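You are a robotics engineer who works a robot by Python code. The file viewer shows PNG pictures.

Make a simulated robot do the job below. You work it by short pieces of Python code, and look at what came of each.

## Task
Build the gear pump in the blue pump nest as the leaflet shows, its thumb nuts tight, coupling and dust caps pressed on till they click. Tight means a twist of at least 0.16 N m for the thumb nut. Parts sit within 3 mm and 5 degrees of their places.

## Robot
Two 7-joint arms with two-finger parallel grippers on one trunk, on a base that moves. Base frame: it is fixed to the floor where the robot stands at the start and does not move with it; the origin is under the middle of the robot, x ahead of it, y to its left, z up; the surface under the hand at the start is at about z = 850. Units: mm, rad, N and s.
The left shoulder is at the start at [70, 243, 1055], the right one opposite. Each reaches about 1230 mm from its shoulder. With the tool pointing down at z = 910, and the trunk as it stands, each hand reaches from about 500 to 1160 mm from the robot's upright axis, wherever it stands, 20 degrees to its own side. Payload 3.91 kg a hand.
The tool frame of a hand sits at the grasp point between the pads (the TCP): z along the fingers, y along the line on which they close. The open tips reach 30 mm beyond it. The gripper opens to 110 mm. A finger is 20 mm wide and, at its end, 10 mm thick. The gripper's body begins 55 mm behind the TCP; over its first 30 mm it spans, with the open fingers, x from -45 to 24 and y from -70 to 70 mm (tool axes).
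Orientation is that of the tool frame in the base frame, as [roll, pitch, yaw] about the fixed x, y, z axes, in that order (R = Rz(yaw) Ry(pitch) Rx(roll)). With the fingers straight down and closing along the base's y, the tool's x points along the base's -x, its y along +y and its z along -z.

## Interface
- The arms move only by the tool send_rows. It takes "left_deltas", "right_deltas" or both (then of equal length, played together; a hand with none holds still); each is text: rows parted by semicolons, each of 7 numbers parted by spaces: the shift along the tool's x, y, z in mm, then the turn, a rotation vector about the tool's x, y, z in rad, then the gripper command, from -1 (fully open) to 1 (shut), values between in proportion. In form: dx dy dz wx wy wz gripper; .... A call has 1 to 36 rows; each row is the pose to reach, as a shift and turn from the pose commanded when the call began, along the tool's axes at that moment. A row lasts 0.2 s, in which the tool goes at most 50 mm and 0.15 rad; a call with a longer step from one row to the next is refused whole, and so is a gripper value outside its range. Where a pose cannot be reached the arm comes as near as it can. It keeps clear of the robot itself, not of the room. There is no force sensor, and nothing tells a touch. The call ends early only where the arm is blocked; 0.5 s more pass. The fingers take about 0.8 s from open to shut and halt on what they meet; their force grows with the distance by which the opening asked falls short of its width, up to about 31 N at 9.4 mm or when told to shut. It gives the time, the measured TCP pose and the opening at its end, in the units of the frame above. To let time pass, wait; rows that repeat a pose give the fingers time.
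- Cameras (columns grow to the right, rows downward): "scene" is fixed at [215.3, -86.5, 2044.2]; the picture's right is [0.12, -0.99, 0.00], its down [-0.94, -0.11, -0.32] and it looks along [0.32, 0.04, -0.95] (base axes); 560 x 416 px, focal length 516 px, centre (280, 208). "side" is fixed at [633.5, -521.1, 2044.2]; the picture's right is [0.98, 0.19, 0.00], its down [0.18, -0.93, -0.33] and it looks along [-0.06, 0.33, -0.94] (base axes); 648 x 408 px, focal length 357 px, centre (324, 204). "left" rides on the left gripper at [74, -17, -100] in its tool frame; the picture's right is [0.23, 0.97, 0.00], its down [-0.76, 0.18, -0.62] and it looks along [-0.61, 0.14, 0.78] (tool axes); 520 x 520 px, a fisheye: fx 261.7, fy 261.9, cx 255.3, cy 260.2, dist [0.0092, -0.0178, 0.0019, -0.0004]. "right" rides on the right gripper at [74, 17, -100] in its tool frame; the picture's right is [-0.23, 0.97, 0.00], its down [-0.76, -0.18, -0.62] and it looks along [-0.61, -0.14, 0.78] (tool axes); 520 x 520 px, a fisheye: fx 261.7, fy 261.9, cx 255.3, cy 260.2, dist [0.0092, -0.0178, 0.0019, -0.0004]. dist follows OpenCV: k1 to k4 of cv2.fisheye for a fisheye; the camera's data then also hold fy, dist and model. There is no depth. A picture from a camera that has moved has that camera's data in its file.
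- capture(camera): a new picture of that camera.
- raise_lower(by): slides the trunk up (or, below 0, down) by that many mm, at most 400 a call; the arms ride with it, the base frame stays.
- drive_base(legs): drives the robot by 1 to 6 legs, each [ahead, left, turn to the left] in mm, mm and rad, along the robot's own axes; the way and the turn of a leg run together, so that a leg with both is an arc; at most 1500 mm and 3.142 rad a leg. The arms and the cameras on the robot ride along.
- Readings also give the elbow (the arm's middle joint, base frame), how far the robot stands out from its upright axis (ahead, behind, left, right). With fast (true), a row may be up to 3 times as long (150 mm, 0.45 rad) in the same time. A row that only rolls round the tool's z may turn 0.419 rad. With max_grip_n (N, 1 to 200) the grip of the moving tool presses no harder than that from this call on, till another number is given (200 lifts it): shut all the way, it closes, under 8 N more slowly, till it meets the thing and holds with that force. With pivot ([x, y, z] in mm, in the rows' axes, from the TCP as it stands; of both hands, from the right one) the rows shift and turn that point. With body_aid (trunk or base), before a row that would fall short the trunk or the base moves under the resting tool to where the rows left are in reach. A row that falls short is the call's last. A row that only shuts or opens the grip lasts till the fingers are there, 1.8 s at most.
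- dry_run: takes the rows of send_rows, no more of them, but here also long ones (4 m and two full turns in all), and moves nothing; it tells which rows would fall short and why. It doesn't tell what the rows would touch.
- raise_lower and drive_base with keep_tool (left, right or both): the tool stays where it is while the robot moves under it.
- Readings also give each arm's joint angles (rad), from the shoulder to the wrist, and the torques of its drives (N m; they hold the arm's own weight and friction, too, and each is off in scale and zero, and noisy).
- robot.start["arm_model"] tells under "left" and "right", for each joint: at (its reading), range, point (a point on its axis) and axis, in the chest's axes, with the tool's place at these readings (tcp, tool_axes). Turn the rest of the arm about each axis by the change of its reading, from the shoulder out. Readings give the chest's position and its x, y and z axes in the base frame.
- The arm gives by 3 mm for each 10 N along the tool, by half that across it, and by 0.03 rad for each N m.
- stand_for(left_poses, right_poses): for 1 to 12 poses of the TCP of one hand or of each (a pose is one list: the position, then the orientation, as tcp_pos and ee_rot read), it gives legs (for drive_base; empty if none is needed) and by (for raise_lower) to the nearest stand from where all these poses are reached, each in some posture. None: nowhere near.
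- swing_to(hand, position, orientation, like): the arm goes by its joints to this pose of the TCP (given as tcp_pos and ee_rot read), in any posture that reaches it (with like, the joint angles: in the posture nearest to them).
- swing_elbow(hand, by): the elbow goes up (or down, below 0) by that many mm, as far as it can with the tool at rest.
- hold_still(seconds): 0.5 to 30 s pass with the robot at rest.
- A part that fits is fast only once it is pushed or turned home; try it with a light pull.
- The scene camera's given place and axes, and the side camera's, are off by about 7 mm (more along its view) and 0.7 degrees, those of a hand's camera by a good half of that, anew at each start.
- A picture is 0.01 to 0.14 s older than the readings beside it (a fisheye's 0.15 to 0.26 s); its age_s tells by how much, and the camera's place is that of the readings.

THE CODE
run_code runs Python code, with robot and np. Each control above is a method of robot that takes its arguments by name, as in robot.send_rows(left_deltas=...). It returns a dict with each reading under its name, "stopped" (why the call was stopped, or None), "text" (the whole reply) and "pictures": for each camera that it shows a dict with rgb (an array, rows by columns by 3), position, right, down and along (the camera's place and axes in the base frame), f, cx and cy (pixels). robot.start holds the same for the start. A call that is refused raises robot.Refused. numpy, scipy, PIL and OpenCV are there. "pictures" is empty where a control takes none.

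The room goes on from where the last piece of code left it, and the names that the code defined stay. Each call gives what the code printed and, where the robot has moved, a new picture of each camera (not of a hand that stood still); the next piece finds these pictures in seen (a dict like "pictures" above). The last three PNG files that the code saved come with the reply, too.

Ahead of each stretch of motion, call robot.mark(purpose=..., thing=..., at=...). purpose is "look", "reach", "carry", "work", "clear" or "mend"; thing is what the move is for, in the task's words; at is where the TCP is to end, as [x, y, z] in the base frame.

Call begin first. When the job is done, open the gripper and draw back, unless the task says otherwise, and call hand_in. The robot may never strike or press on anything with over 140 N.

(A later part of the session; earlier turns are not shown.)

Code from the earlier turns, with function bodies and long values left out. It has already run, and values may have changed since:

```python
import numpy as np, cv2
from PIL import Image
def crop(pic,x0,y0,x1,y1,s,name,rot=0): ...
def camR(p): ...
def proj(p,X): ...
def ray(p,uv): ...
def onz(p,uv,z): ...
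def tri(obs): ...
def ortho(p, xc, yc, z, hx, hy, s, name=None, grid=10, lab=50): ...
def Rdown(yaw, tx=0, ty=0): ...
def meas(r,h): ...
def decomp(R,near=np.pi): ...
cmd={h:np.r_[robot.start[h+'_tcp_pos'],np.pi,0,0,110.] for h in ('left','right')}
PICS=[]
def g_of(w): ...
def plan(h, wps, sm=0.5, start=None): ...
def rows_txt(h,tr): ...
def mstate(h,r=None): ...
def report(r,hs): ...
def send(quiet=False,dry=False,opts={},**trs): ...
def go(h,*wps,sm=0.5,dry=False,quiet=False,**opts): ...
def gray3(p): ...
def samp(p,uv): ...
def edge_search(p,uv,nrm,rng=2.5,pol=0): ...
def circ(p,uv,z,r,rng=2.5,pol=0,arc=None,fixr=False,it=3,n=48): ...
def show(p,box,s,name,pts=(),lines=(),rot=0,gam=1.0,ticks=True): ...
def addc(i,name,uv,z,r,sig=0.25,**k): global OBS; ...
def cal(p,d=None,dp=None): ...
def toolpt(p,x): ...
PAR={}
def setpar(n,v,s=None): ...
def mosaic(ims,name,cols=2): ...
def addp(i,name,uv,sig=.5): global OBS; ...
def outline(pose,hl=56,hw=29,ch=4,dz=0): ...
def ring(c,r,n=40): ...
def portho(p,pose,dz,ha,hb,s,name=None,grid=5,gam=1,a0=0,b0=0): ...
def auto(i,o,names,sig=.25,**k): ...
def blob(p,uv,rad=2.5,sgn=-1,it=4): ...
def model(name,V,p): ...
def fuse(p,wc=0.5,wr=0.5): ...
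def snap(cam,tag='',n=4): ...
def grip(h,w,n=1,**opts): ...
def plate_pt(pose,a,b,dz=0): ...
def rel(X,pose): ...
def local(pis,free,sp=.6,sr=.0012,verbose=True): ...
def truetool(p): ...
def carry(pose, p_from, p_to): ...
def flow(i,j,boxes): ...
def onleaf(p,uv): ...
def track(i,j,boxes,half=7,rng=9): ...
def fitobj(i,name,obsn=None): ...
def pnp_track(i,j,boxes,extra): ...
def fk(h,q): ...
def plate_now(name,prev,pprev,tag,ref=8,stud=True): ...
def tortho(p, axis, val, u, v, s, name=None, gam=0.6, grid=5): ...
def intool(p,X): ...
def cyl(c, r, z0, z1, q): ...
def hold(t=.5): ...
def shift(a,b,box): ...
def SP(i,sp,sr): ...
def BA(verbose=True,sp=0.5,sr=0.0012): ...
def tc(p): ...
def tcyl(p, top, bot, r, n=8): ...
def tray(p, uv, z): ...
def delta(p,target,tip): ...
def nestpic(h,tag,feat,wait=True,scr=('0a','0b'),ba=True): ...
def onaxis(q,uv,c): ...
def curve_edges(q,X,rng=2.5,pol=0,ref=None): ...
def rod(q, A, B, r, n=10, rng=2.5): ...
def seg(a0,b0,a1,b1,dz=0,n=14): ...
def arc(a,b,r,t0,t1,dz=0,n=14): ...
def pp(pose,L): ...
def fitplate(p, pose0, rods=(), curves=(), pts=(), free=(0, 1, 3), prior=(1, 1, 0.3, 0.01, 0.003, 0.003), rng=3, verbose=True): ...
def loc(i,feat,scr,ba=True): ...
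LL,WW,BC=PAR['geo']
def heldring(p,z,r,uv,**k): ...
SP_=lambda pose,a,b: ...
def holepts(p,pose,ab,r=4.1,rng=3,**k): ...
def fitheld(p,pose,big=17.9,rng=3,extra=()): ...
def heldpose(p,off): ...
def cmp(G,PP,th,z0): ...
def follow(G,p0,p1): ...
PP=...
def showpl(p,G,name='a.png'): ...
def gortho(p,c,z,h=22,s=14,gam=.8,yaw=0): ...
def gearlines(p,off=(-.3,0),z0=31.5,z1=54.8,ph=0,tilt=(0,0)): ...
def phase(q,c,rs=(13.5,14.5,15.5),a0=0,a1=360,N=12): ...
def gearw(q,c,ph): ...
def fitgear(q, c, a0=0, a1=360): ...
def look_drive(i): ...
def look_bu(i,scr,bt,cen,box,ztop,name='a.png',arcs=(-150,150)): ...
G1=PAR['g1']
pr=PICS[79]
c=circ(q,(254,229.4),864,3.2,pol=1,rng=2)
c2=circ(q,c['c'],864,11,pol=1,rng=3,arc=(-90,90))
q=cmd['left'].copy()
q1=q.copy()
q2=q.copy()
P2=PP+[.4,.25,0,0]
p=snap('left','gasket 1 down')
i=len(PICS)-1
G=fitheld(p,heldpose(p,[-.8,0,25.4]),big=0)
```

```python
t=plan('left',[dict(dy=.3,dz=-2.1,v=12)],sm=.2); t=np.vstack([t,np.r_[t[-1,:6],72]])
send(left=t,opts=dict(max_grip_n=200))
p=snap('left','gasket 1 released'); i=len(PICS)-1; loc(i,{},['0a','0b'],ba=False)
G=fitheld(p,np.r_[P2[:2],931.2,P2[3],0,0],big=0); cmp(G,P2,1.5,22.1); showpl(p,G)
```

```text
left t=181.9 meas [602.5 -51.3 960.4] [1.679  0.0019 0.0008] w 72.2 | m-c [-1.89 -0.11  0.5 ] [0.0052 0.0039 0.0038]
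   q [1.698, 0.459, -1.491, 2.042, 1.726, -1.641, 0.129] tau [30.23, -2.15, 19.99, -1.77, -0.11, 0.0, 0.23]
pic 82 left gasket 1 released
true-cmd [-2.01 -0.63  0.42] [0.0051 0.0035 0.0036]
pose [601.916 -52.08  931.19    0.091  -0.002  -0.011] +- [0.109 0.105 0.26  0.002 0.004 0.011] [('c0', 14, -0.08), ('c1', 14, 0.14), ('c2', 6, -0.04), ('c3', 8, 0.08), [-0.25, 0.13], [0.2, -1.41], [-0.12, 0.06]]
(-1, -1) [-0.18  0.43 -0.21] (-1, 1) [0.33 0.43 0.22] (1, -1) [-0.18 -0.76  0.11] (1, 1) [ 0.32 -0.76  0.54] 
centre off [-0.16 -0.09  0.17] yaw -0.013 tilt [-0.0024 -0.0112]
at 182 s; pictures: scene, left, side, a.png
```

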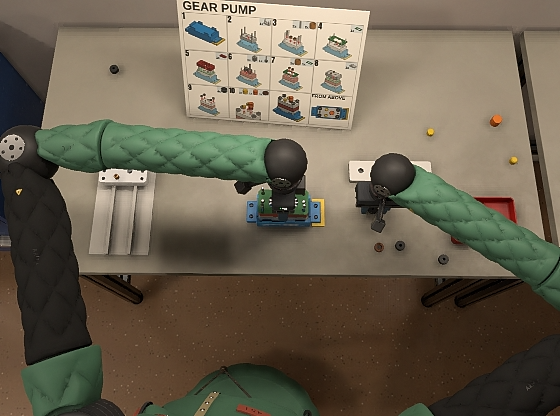

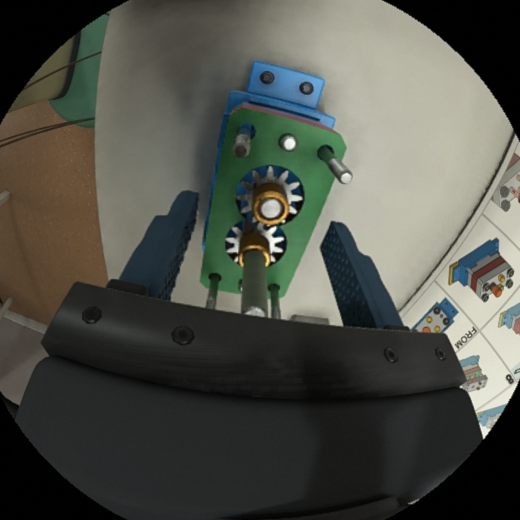

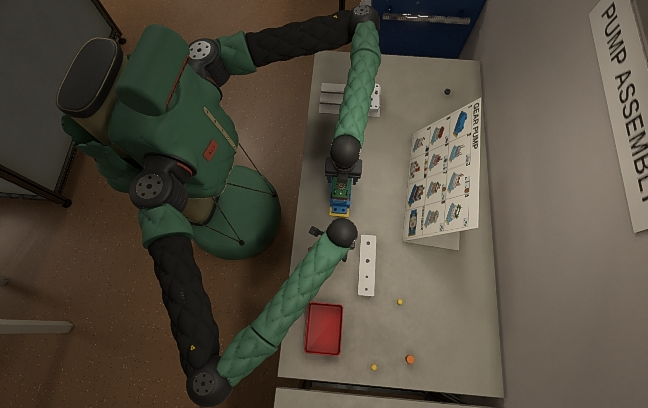

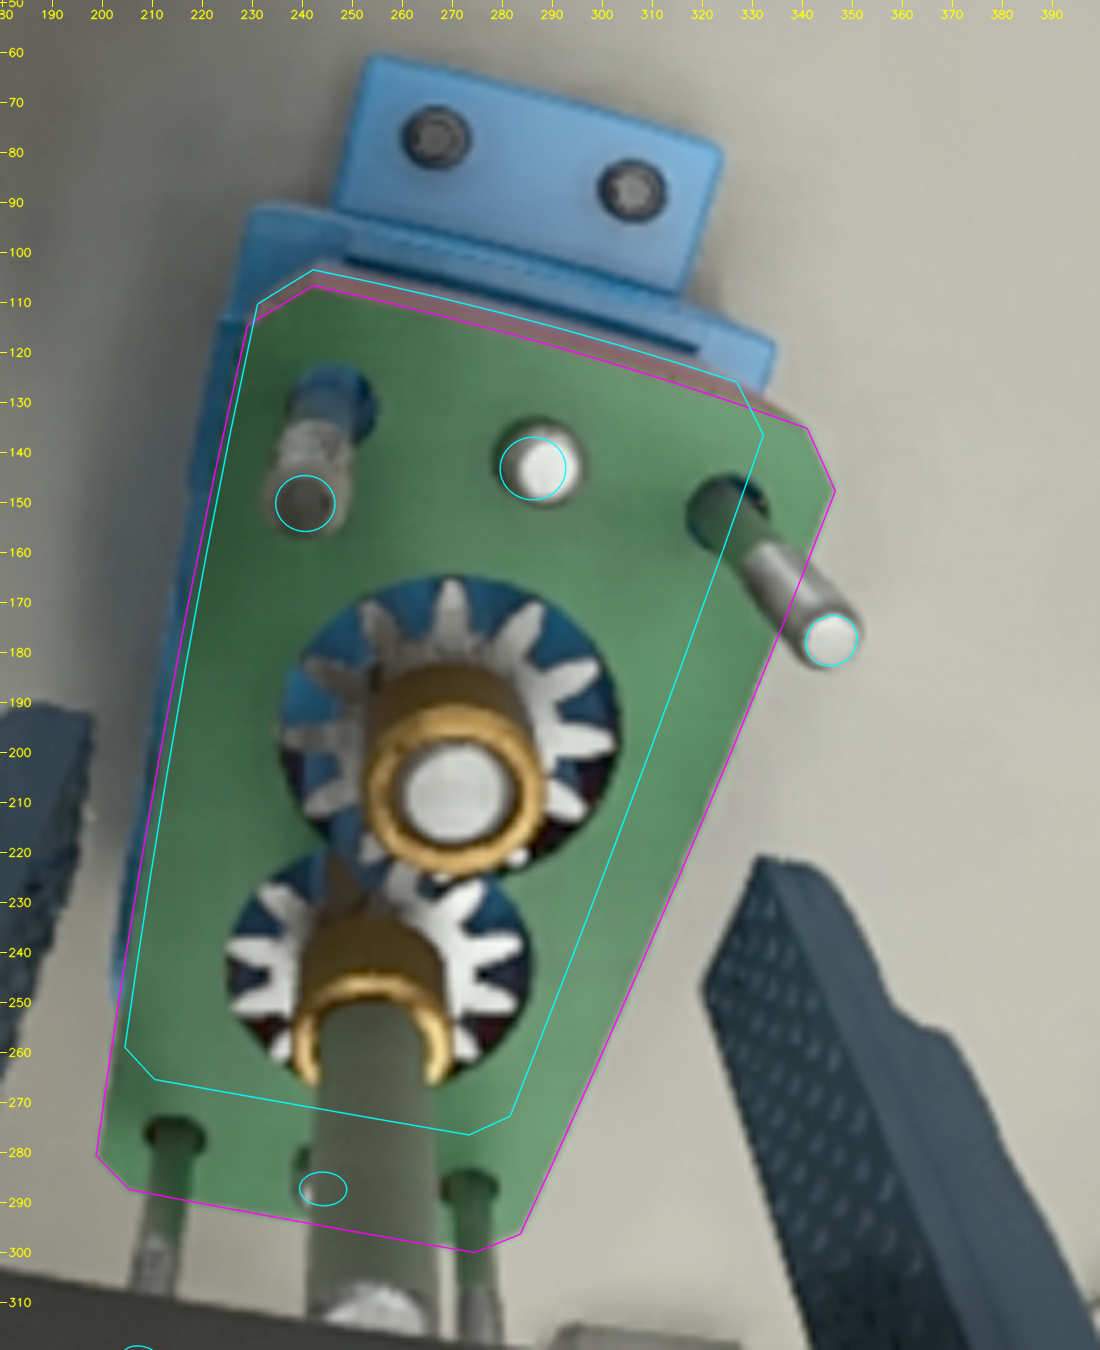

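```python
C=PAR['c']
robot.mark(purpose='reach',thing='cover',at=[C[0],C[1],898.5])
go('left',dict(dz=14,v=70),dict(dz=36,v=140),dict(p=[612,50,1012]),dict(p=[C[0]+2.1,C[1]+1.2,960],yaw=1.677,tx=-.003,ty=-.003,w=74),dict(z=897.5,v=90))
hold(); p=snap('left','at cover'); tc(p)
show(p,(150,60,390,340),4,'a.png',gam=.8,lines=[proj(cal(p),outline(C,57,29,5))])
p80=PICS[80]; c=circ(cal(p80),(255.7,263.3),984.1,4.6,pol=-1); print(c['c'],c['r'])
c=circ(cal(p80),(268.5,182.5),943.7,4.6,pol=-1); print(c['c'],c['r'])
print(tri([(cal(p80),circ(cal(p80),(255.7,263.3),984.1,4.6,pol=-1)['uv']),(cal(PICS[74]),np.array([251.5,271.]))]))
```

```text
left t=186.7 meas [651.6 338.9 900. ] [ 1.677  -0.0061  0.0009] w 73.0 | m-c [-1.74 -1.52  2.5 ] [-0.     -0.0031  0.0039]
   q [1.574, 1.155, -1.484, 2.101, 1.616, -1.641, -0.518] tau [21.85, -2.64, 20.31, 0.74, 0.0, -0.11, 0.37]
pic 83 left at cover
true-cmd [-2.15 -2.03  2.81] [-0.0015 -0.0035  0.0044]
[602.63690643 -67.2645007  984.1       ] 4.618546031319789
[600.36178694 -36.96048988 943.7       ] 4.757512766357256
(array([602.92235044, -67.84343883, 983.59684322]), [array([0.1, 0.3]), array([ 0.2, -0.4])])
at 187 s; pictures: scene, left, side, a.png
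```

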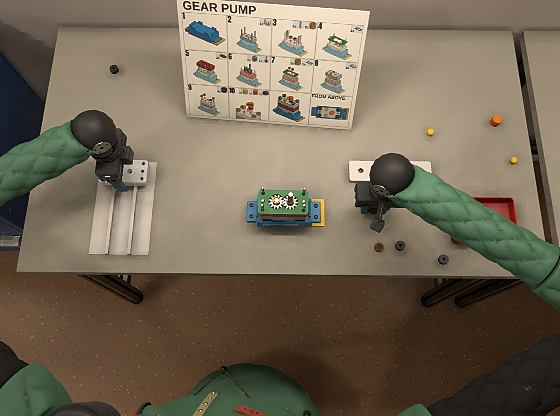

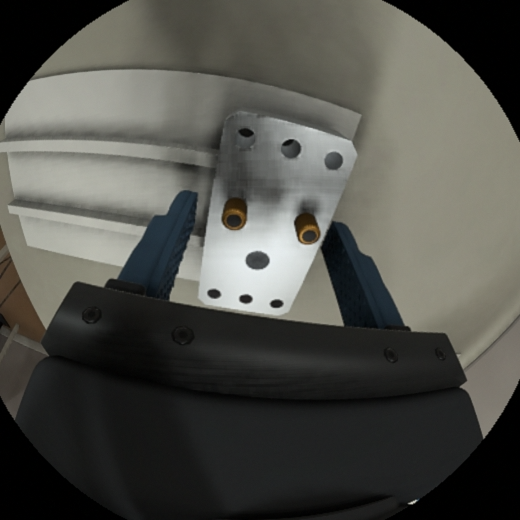

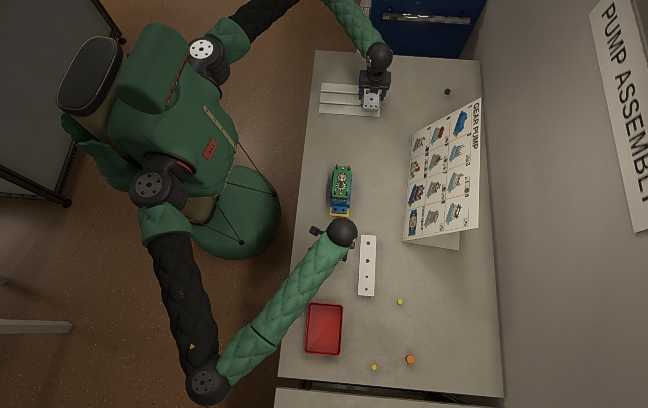

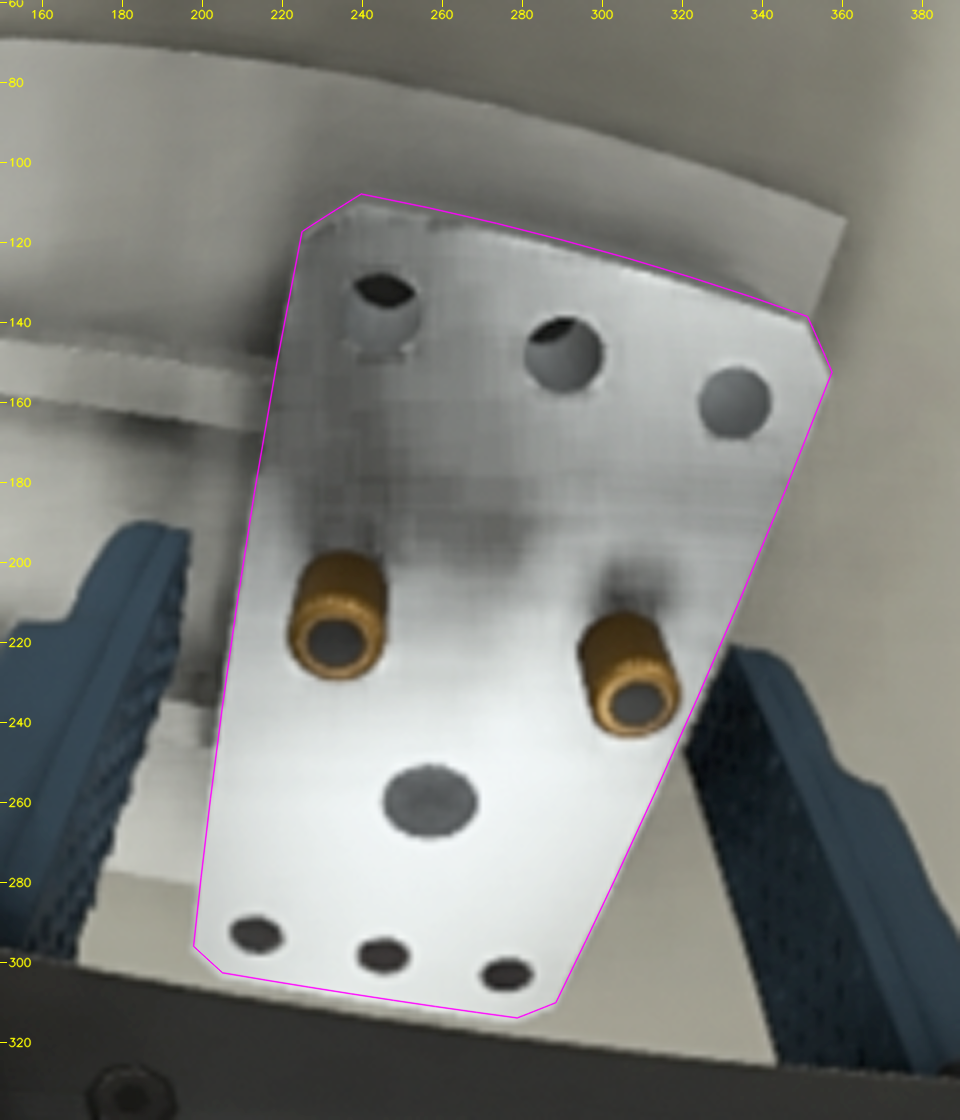

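```python
def fitcover(p,pose,rng=4,use=None,verbose=True):
    pose=np.array(pose,float); q=cal(p)
    H=use or [(-LL,0,4.1),(-LL,WW,4.1),(LL,-WW,4.1),(LL,0,4.1),(LL,WW,4.1),(BC,0,6.4)]
    for it in range(3):
        pts=[]
        for a,b,r in H:
            X=plate_pt(pose,a,b); c=circ(q,X,X[2],r,rng=rng if it==0 else 1.5,pol=1); pts.append(((a,b,0),c['uv'],.2))
            if it==2 and verbose: print((round(a),round(b)),round(c['r'],2),round(c['rms'],2),end='; ')
        pose=fitplate(p,pose,pts=pts,free=range(6),prior=(3,3,3,.03,.03,.01),verbose=verbose and it==2)
    return pose
p=PICS[83]; G=fitcover(p,np.r_[C+[0,-1,0,0],0,0]); print(intool(p,G),decomp(truetool(p)[1],1.68)-[np.pi/2,0,0]); print(delta(p,G[:3],[0,0,13.5]))
q=cal(p); G83=G.copy()
for uv in ((233.5,220),(308.3,235.5)):
    for z in (12,14,16):
        c=circ(q,uv,G[2]+z,3.2,pol=1); print(z,np.round(rel(c['c'],G),2),round(c['r'],2))
L=[]
for b in (-17,17): L+=cyl(plate_pt(G,-13,b),5.5,G[2],G[2]+14,q)
show(p,(210,180,330,280),9,'a.png',gam=.8,lines=L+[proj(q,ring(plate_pt(G,BC,0),6.4))])
```

```text
(-46, 0) 4.2 0.04; (-46, 20) 4.21 0.03; (46, -20) 4.06 0.07; (46, 0) 4.02 0.05; (46, 20) 4.01 0.07; (15, 0) 6.3 0.08; pose [651.275 338.312 885.838   0.104  -0.003   0.001] +- [0.097 0.116 0.302 0.002 0.005 0.005] [[0.04, -0.03], [-0.04, 0.01], [-0.0, -0.05], [0.02, 0.04], [0.01, -0.03], [-0.03, 0.06]]
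[ 0.00958109  0.10867563 14.47689233] [ 0.10475303 -0.00646704  0.0014489 ]
[ 0.10566249  0.01457337 -0.97716113]
12 [-13.   -16.92  12.  ] 3.17
14 [-14.18 -17.    14.  ] 3.11
16 [-15.36 -17.07  16.  ] 3.04
12 [-13.03  16.99  12.  ] 3.2
14 [-14.21  16.21  14.  ] 3.13
16 [-14.86  16.15  16.  ] 3.8
at 187 s; pictures: a.png
```

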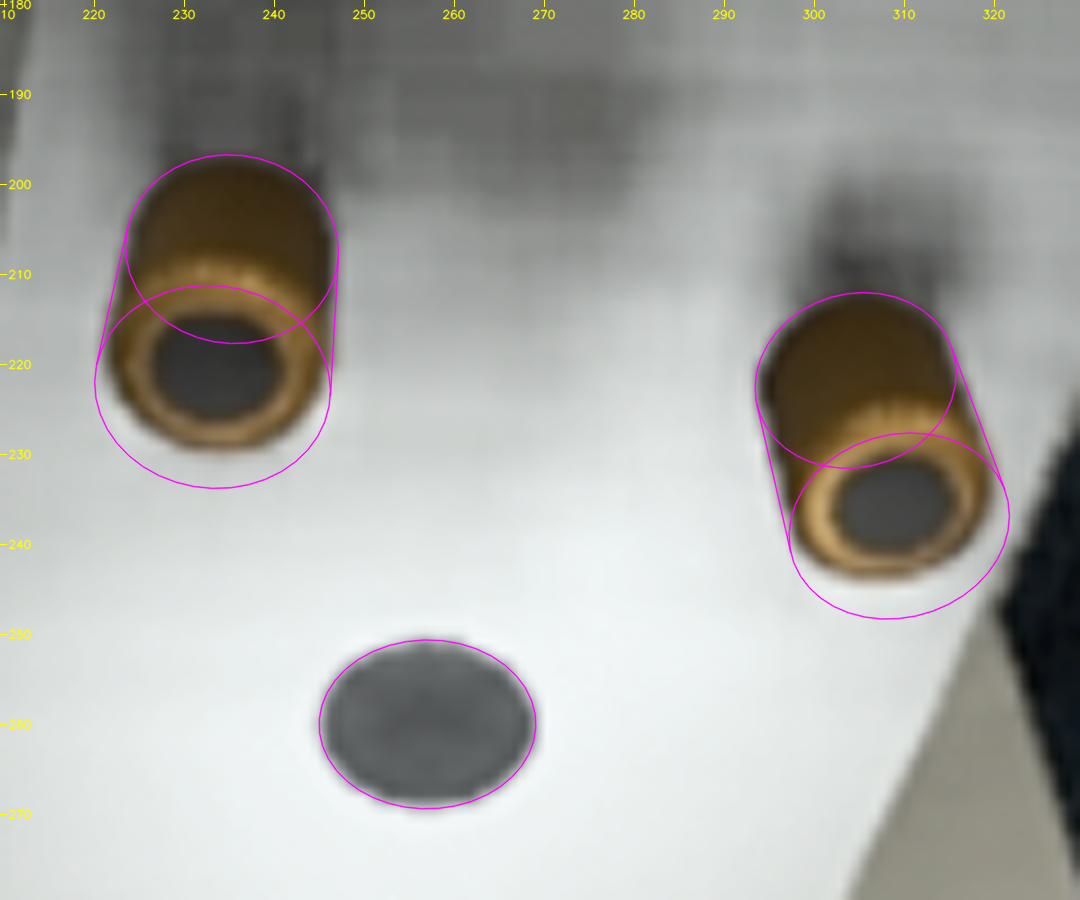

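```python
q=cmd['left'].copy(); q[:5]+=[.1,0,-.8,0,.003]; q1=q.copy(); q1[6]=66; q2=q.copy(); q2[6]=0
send(left=np.array([q1,q2,q2]))
robot.mark(purpose='carry',thing='cover',at=[PP[0],PP[1],967])
go('left',dict(dz=14,v=50),dict(p=[645,280,975],v=180),dict(p=[610,80,1040],yaw=np.pi/2+.102,tx=-.002,v=180),dict(p=[P2[0]+2,P2[1]+.3,1038],v=140),dict(z=1026,v=40))
hold(); p=snap('left','cover over shaft'); i=len(PICS)-1; loc(i,{},['0a','0b'],ba=False)
G=fitcover(p,heldpose(p,[0,0,13.8])); print(intool(p,G)); cmp(G,P2,21.6,59.2); showpl(p,G)
```

```text
left t=188.0 meas [651.2 339.  899.6] [ 1.679  -0.0024 -0.0059] w 57.7 | m-c [-2.24 -1.42  2.9 ] [ 0.002  -0.0024 -0.0029]
   q [1.574, 1.157, -1.484, 2.105, 1.607, -1.639, -0.515] tau [20.96, -2.88, 20.38, 0.13, 0.05, 0.06, 0.26]
left t=192.9 meas [ 603.7  -51.3 1026.7] [ 1.679  -0.0004 -0.0057] w 57.7 | m-c [-0.39  0.39  0.7 ] [ 0.0062  0.0016 -0.0027]
   q [1.777, 0.454, -1.445, 2.009, 1.817, -1.682, 0.117] tau [30.91, -3.71, 22.55, -4.75, 0.13, -0.05, 0.18]
pic 84 left cover over shaft
true-cmd [-0.54 -0.24  1.07] [ 0.0053  0.0017 -0.0022]
(-46, 0) 4.17 0.03; (-46, 20) 4.15 0.04; (46, -20) 4.0 0.05; (46, 0) 3.98 0.07; (46, 20) 3.95 0.07; (15, 0) 6.25 0.07; pose [ 603.68   -52.362 1013.366    0.107    0.003   -0.   ] +- [0.097 0.113 0.29  0.002 0.005 0.005] [[0.01, -0.05], [-0.02, 0.04], [0.04, -0.01], [-0.01, 0.03], [-0.01, -0.03], [-0.02, 0.03]]
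[-0.42691488  0.01633671 13.70266663]
(-1, -1) [ 0.53  1.41 25.28] (-1, 1) [ 0.41  1.41 25.29] (1, -1) [ 0.53  1.7  25.  ] (1, 1) [ 0.4   1.7  25.01] 
centre off [ 1.59 -0.3  25.14] yaw 0.0031 tilt [ 0.0031 -0.0001]
at 193 s; pictures: scene, left, side, a.png
```

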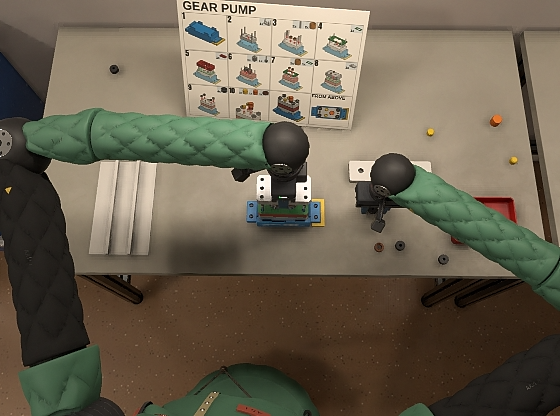

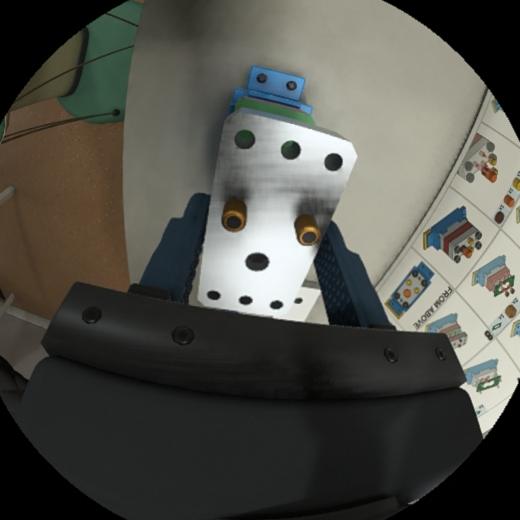

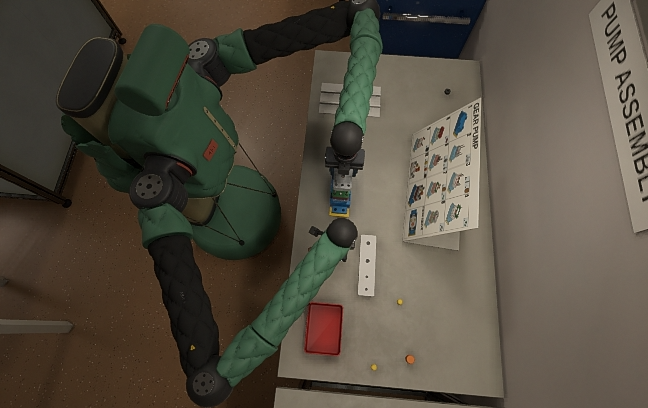

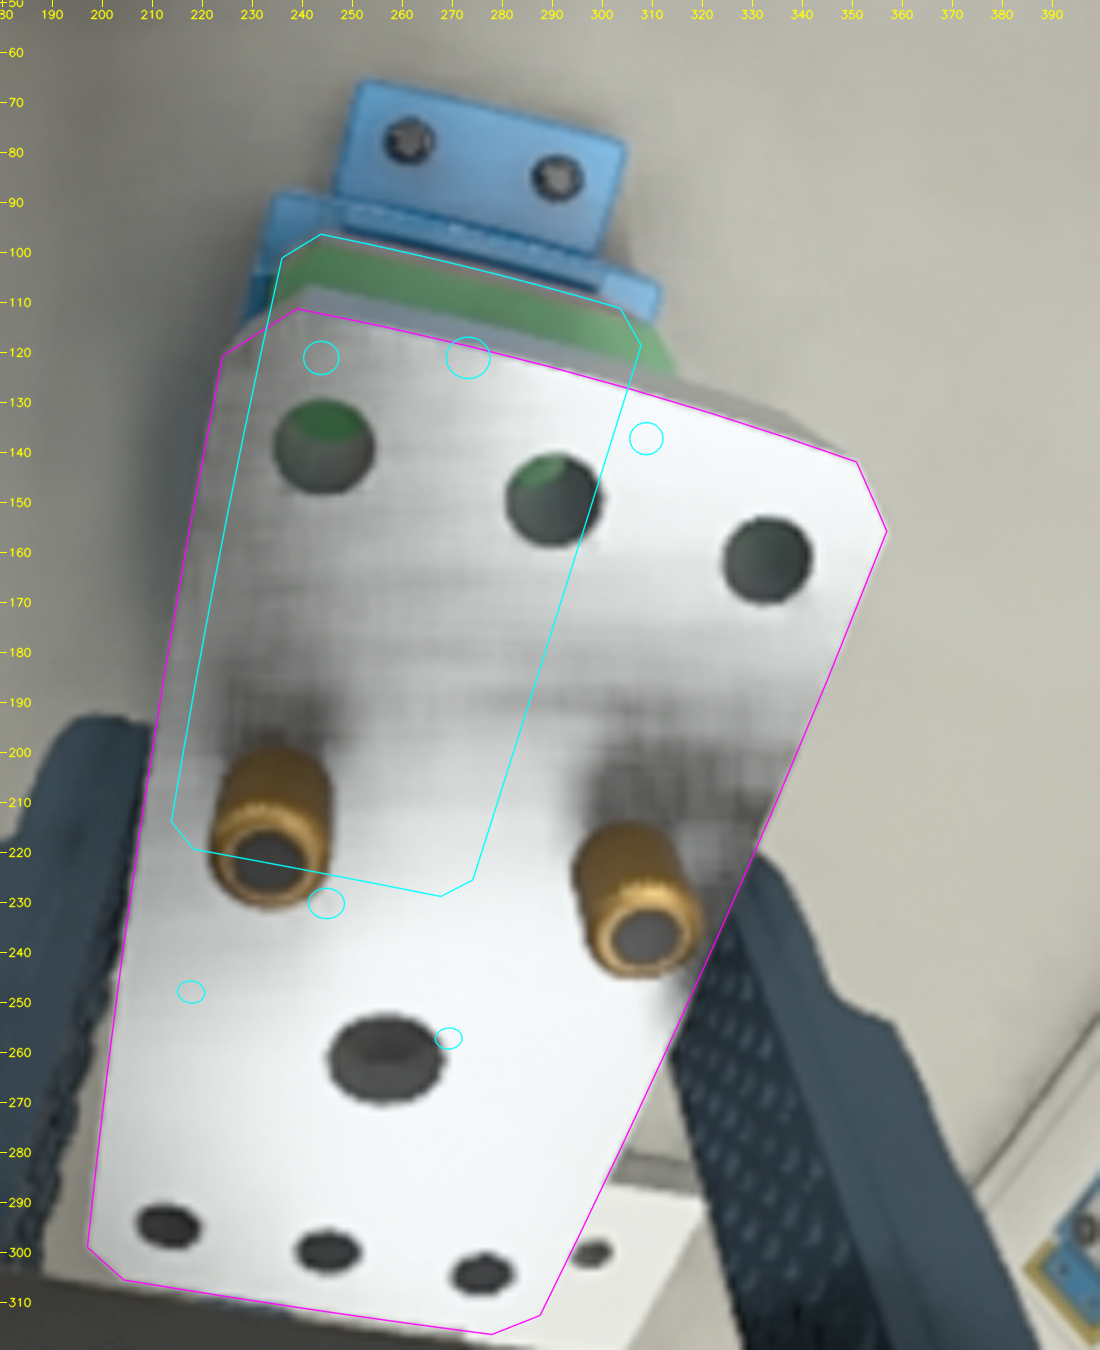

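```python
go('left',dict(dx=-1.6,dy=.3,dyaw=-.003,dtx=-.001,dz=-3,v=15),dict(dz=-15.5,v=16),sm=.2)
hold(); p=snap('left','cover over studs'); i=len(PICS)-1; loc(i,{},['0a','0b'],ba=False)
G=fitcover(p,heldpose(p,[-.4,0,13.7]),use=[(-LL,0,4.1),(-LL,WW,4.1),(LL,-WW,4.1),(LL,0,4.1),(LL,WW,4.1)]); print(intool(p,G)); cmp(G,P2,21.6,59.2); showpl(p,G)
```

```text
left t=195.0 meas [ 600.7  -52.7 1007.6] [ 1.668   0.0013 -0.0035] w 57.7 | m-c [-1.79 -1.31  0.1 ] [-0.0018  0.0043 -0.0005]
   q [1.756, 0.456, -1.457, 2.026, 1.792, -1.67, 0.117] tau [30.33, -2.51, 21.64, -4.15, -0.04, 0.08, 0.19]
pic 85 left cover over studs
true-cmd [-2.04 -0.46 -0.61] [-0.0027  0.0055 -0.0007]
(-46, 0) 4.15 0.03; (-46, 20) 4.14 0.03; (46, -20) 4.0 0.05; (46, 0) 3.98 0.08; (46, 20) 3.96 0.04; pose [600.533 -52.232 993.253   0.097   0.007   0.001] +- [0.116 0.123 0.356 0.002 0.005 0.005] [[-0.0, -0.05], [-0.0, 0.05], [0.02, -0.01], [-0.02, 0.05], [0.0, -0.04]]
[-0.41201067 -0.00297434 13.63610262]
(-1, -1) [-0.22 -1.24  5.36] (-1, 1) [ 0.07 -1.24  5.34] (1, -1) [-0.22 -1.93  4.72] (1, 1) [ 0.07 -1.93  4.7 ] 
centre off [-1.58 -0.09  5.03] yaw -0.0076 tilt [0.0069 0.0013]
at 196 s; pictures: scene, left, side, a.png
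```

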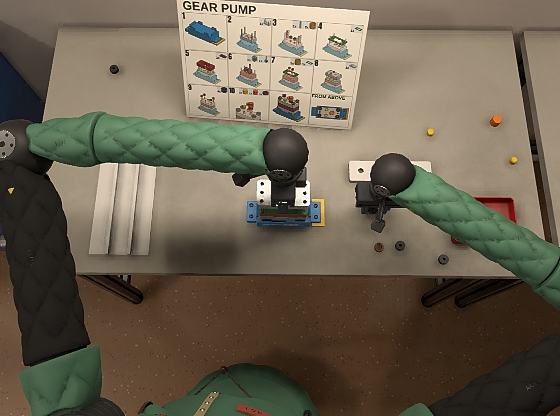

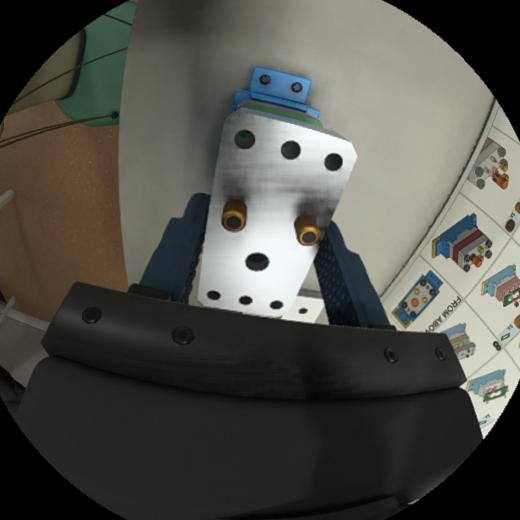

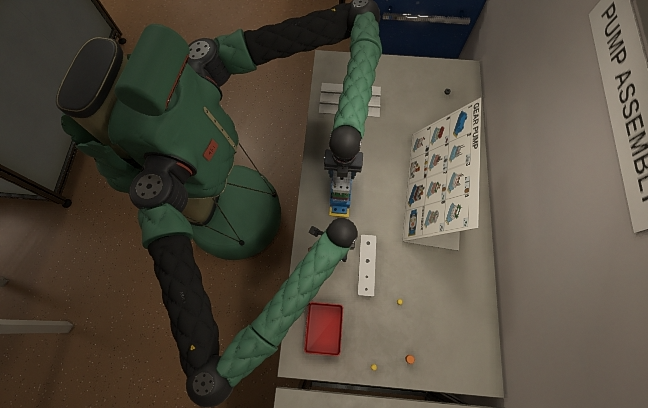

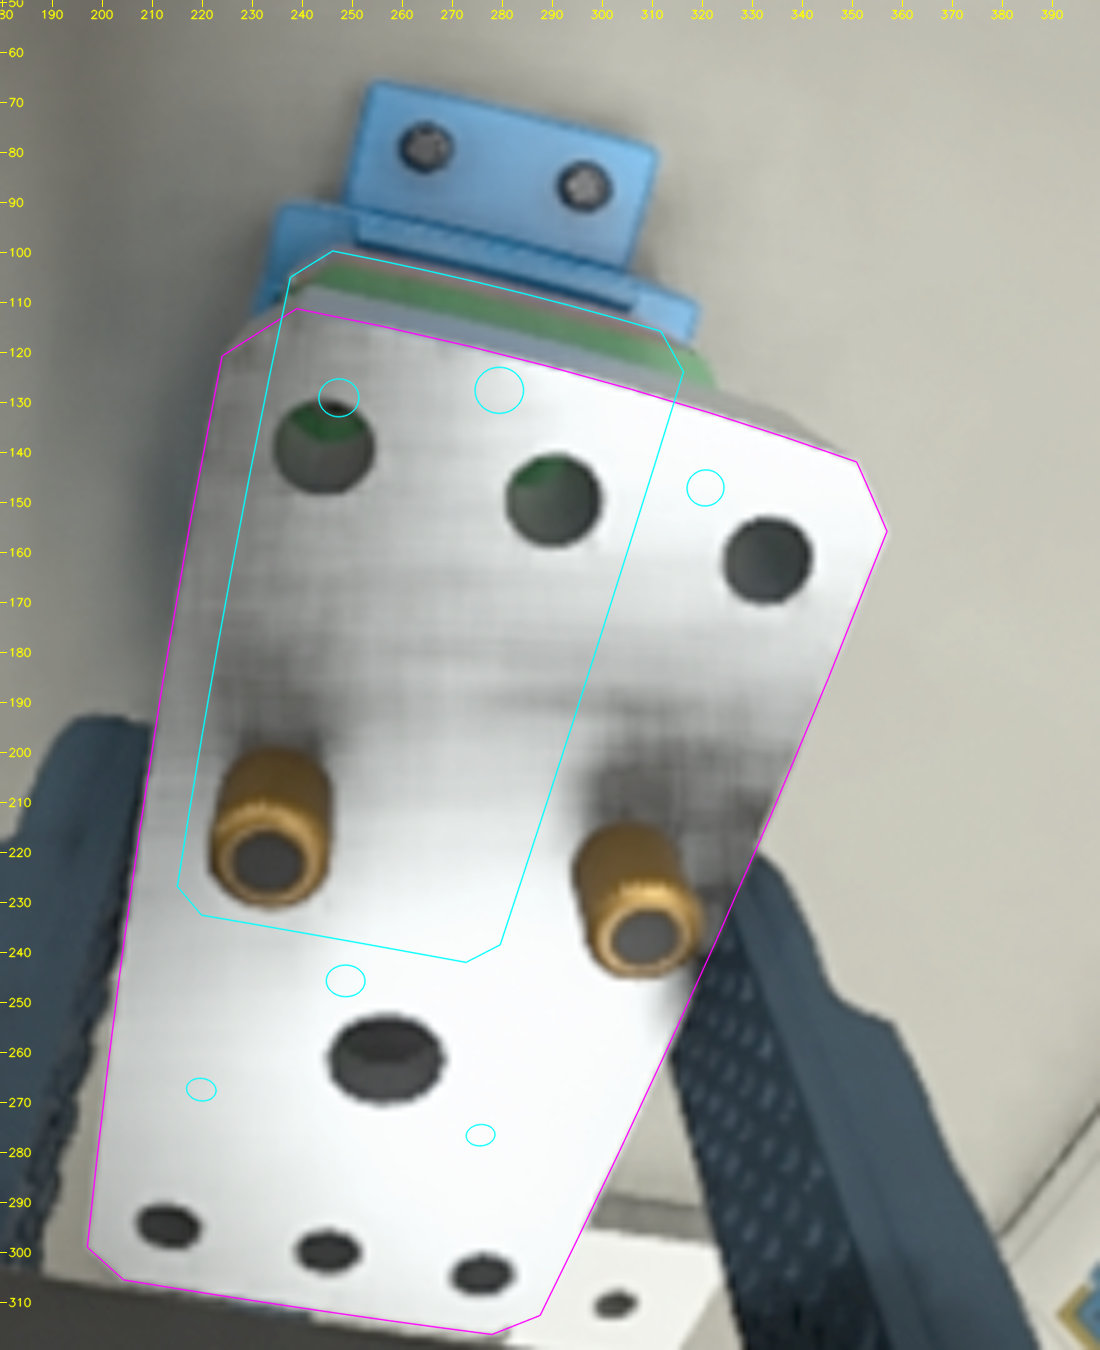

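```python
go('left',dict(dx=1.15,dy=.1,dyaw=.004,dtx=-.003,dz=-1,t=.2),sm=.2)
hold(); p=snap('left','cover over studs 2'); i=len(PICS)-1; loc(i,{},['0a','0b'],ba=False)
U5=[(-LL,0,4.1),(-LL,WW,4.1),(LL,-WW,4.1),(LL,0,4.1),(LL,WW,4.1)]
G=fitcover(p,heldpose(p,[-.4,0,13.7]),use=U5); print(intool(p,G)); cmp(G,P2,21.6,59.2)
```

```text
left t=196.2 meas [ 602.   -50.5 1005.9] [ 1.678  -0.0057 -0.0032] w 57.7 | m-c [-1.64  0.79 -0.6 ] [ 0.0042  0.0003 -0.0002]
   q [1.751, 0.459, -1.457, 2.026, 1.789, -1.663, 0.122] tau [31.12, -3.2, 21.76, -3.99, -0.1, -0.16, 0.07]
pic 86 left cover over studs 2
true-cmd [-2.25  0.17 -0.48] [ 0.0035 -0.0002 -0.0013]
(-46, 0) 4.16 0.03; (-46, 20) 4.15 0.03; (46, -20) 4.02 0.05; (46, 0) 3.99 0.07; (46, 20) 3.97 0.04; pose [601.485 -51.62  992.41    0.107  -0.001   0.   ] +- [0.118 0.126 0.357 0.002 0.005 0.005] [[-0.01, -0.06], [-0.0, 0.06], [0.04, -0.0], [-0.03, 0.04], [-0.0, -0.03]]
[-0.40944842 -0.00879341 13.61523523]
(-1, -1) [-0.35 -0.7   4.13] (-1, 1) [-0.46 -0.7   4.12] (1, -1) [-0.35 -0.44  4.26] (1, 1) [-0.46 -0.44  4.24] 
centre off [-0.61  0.34  4.19] yaw 0.0028 tilt [-0.0014  0.0002]
at 197 s; pictures: scene, side
```

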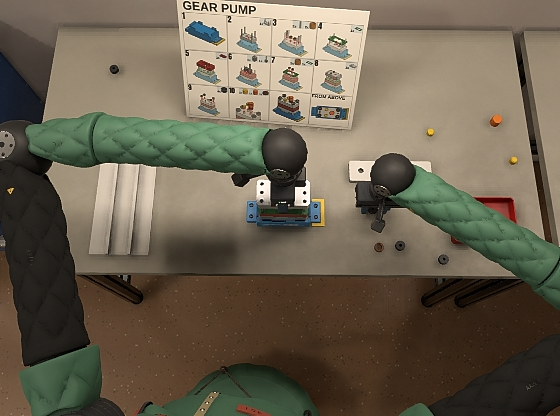

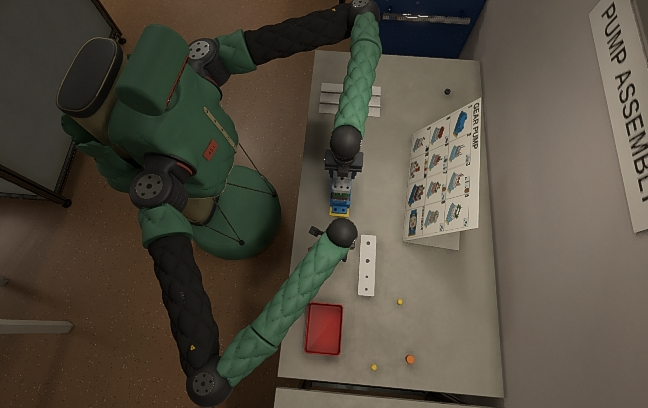

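```python
go('left',dict(dx=.35,dy=-.3,dz=-1,t=.15),dict(dz=-10,v=12),sm=.2)
hold(); p=snap('left','cover on studs'); i=len(PICS)-1; loc(i,{},['0a','0b'],ba=False)
G=fitcover(p,heldpose(p,[-.4,0,13.7]),use=U5); print(intool(p,G)); cmp(G,P2,21.6,59.2); showpl(p,G)
```

```text
left t=197.9 meas [ 601.4  -51.2 1004.3] [ 1.677  -0.019  -0.0014] w 57.9 | m-c [-2.59  0.39  8.8 ] [ 0.0032 -0.013   0.0016]
   q [1.744, 0.463, -1.456, 2.025, 1.784, -1.656, 0.119] tau [24.09, -2.67, 10.89, -2.96, -0.69, 0.16, 0.27]
pic 87 left cover on studs
true-cmd [-1.39  0.58  9.22] [ 0.0014 -0.0119  0.0021]
(-46, 0) 4.15 0.03; (-46, 20) 4.17 0.05; (46, -20) 4.12 0.07; (46, 0) 4.07 0.09; (46, 20) 4.01 0.05; pose [602.618 -51.564 991.066   0.104  -0.03   -0.001] +- [0.119 0.132 0.364 0.002 0.005 0.005] [[-0.01, -0.01], [0.02, -0.0], [0.06, 0.03], [-0.02, -0.03], [-0.05, 0.01]]
[-0.30455069 -0.02946697 13.66148494]
(-1, -1) [0.25 0.55 1.53] (-1, 1) [0.28 0.55 1.45] (1, -1) [0.25 0.5  4.24] (1, 1) [0.28 0.5  4.16] 
centre off [ 0.55 -0.21  2.84] yaw -0.0006 tilt [-0.0295 -0.001 ]
at 198 s; pictures: scene, side, a.png
```

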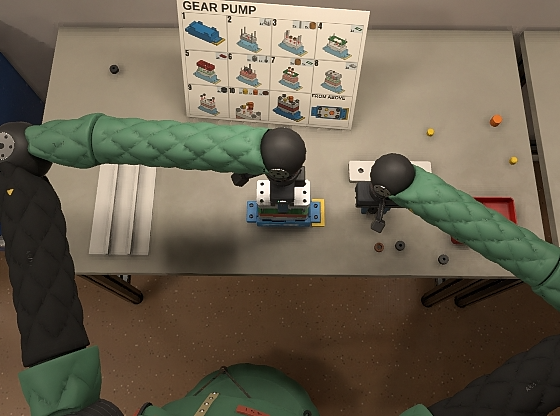

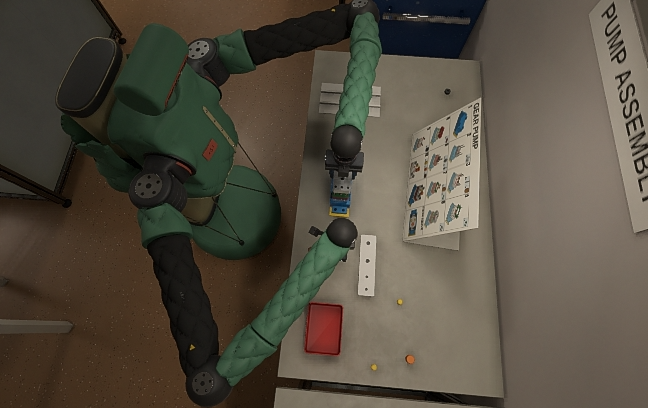

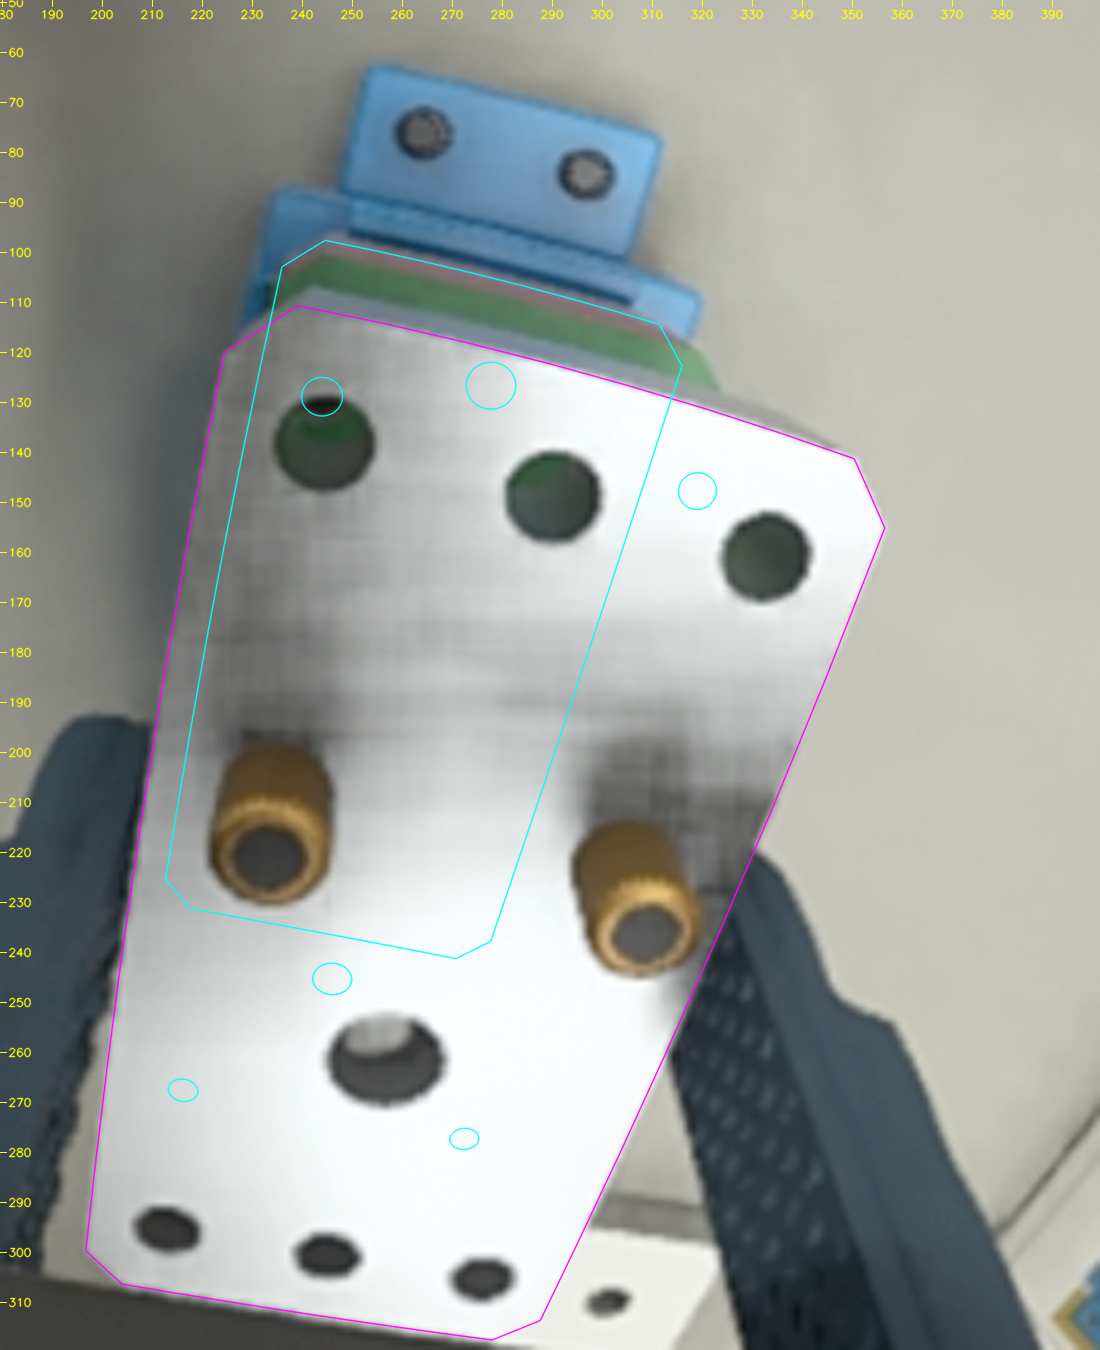

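```python
p=PICS[87]; q=cal(p)
H=plate_pt(G,BC,0,-7.6); print('hole low end',H, 'hole top',plate_pt(G,BC,0))
ims=[]
for j in (85,86,87):
    ims.append(show(PICS[j],(240,246,275,276),14,None,gam=.6))
Image.fromarray(np.hstack(ims)).save('a.png')
for arc_ in ((-170,-10),(-150,-60)):
  for rr in (4.6,5.0):
    c=circ(q,np.array([602.3,-67.3,984.]),984.,rr,pol=-1,arc=arc_,fixr=True,rng=3); print(rr,c['c'],c['rms'])
show(p,(240,246,275,276),28,'b.png',gam=.6,lines=[proj(q,ring(H,6.3)),(proj(q,ring(c['c'],4.6)),1),(proj(q,ring(c['c'],5.9)),2),proj(q,ring(plate_pt(G,BC,0),6.3))])
```

```text
hole low end [604.20820545 -67.00057688 983.91650647] hole top [604.20042741 -66.77620361 991.51650647]
4.6 [602.87404087 -67.59823582 984.        ] 0.046597762529246134
5.0 [602.60995299 -67.23570257 984.        ] 0.040361939369157884
4.6 [602.80389436 -67.61239823 984.        ] 0.07057974004889056
5.0 [602.78690715 -67.19508145 984.        ] 0.07520880584014122
at 198 s; pictures: a.png, b.png
```

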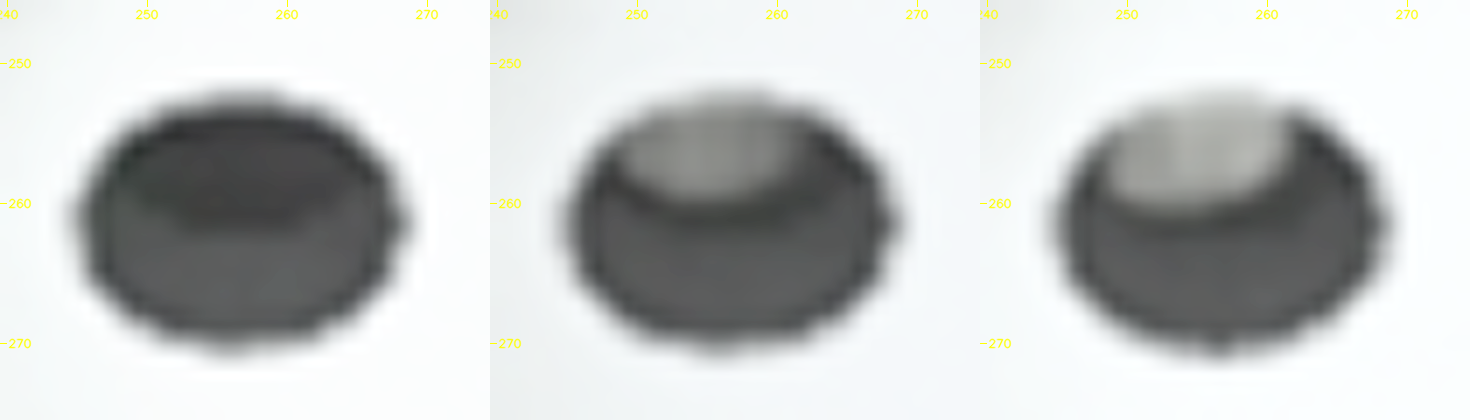

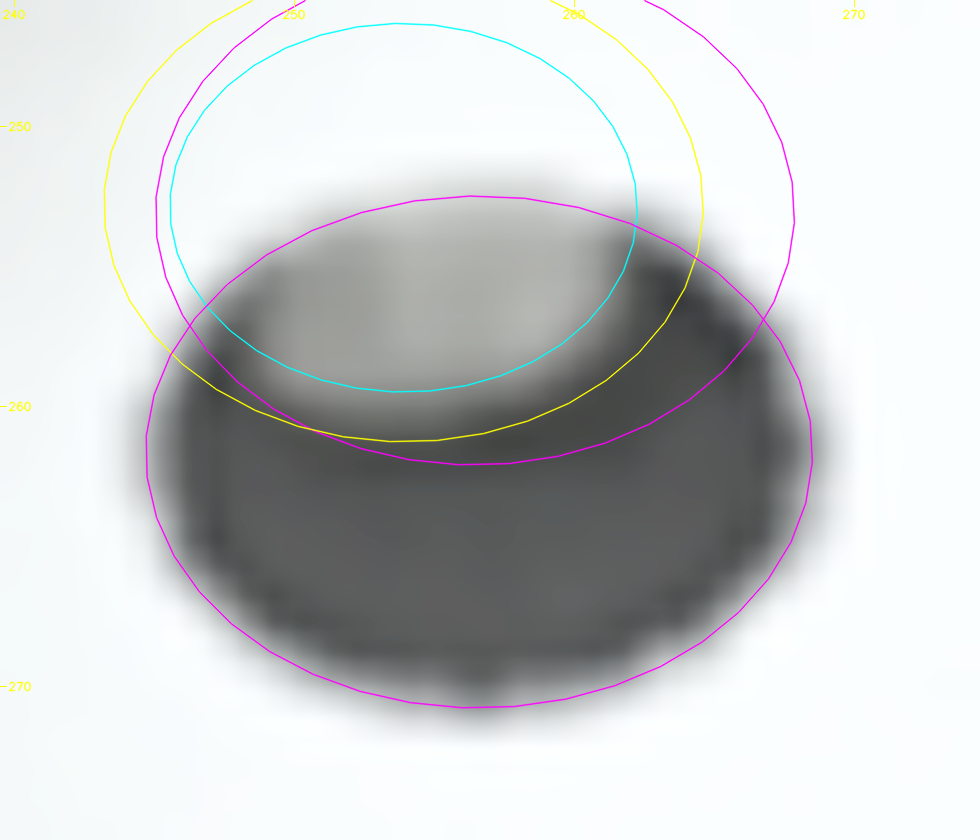

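```python
robot.mark(purpose='mend',thing='cover',at=[601.2,-51.8,1006])
go('left',dict(dz=8,v=25),dict(dz=1.6,dx=-.8,t=.25),sm=.2)
def look_cover(tag,z0=59.2,use=None):
    global G,p,q
    hold(); p=snap('left',tag); i=len(PICS)-1; loc(i,{},['0a','0b'],ba=False); q=cal(p)
    G=fitcover(p,heldpose(p,[-.4,0,13.7]),use=use or U5,verbose=False); print('G',np.round(G,3),intool(p,G)); cmp(G,P2,21.6,z0)
look_cover('cover eased')
def shaftin():
    H=plate_pt(G,BC,0,-7.6); print('hole low end',H)
    c=circ(q,np.array([602.7,-67.4,984.]),984.,4.7,pol=-1,arc=(-170,-10),fixr=True,rng=2.5); print('shaft',c['c'],c['rms'],c['c']-H)
    show(p,(240,246,275,276),20,'b.png',gam=.6,lines=[proj(q,ring(H,6.3)),(proj(q,ring(c['c'],4.7)),1),proj(q,ring(plate_pt(G,BC,0),6.3))])
shaftin()
```

```text
left t=199.5 meas [ 601.9  -52.1 1007.5] [ 1.678  -0.0066 -0.0043] w 57.9 | m-c [-1.29 -0.51  2.4 ] [ 0.0042 -0.0006 -0.0013]
   q [1.749, 0.457, -1.456, 2.025, 1.787, -1.667, 0.122] tau [30.2, -2.69, 21.86, -4.22, 0.04, -0.2, 0.27]
pic 88 left cover eased
true-cmd [-1.12 -0.24  1.56] [ 0.0029 -0.0002 -0.0003]
G [602.124 -52.122 993.071   0.106  -0.028  -0.006] [-0.2090457  -0.01327161 13.58874413]
(-1, -1) [0.76 0.02 3.5 ] (-1, 1) [0.71 0.02 3.62] (1, -1) [0.76 0.15 6.08] (1, 1) [0.71 0.15 6.19] 
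centre off [ 0.16 -0.72  4.85] yaw 0.0014 tilt [-0.0276 -0.0059]
hole low end [603.78103472 -67.54057239 985.89985029]
shaft [602.65359083 -68.20617266 984.        ] 0.06597550552838058 [-1.12744389 -0.66560028 -1.89985029]
at 200 s; pictures: scene, side, b.png
```

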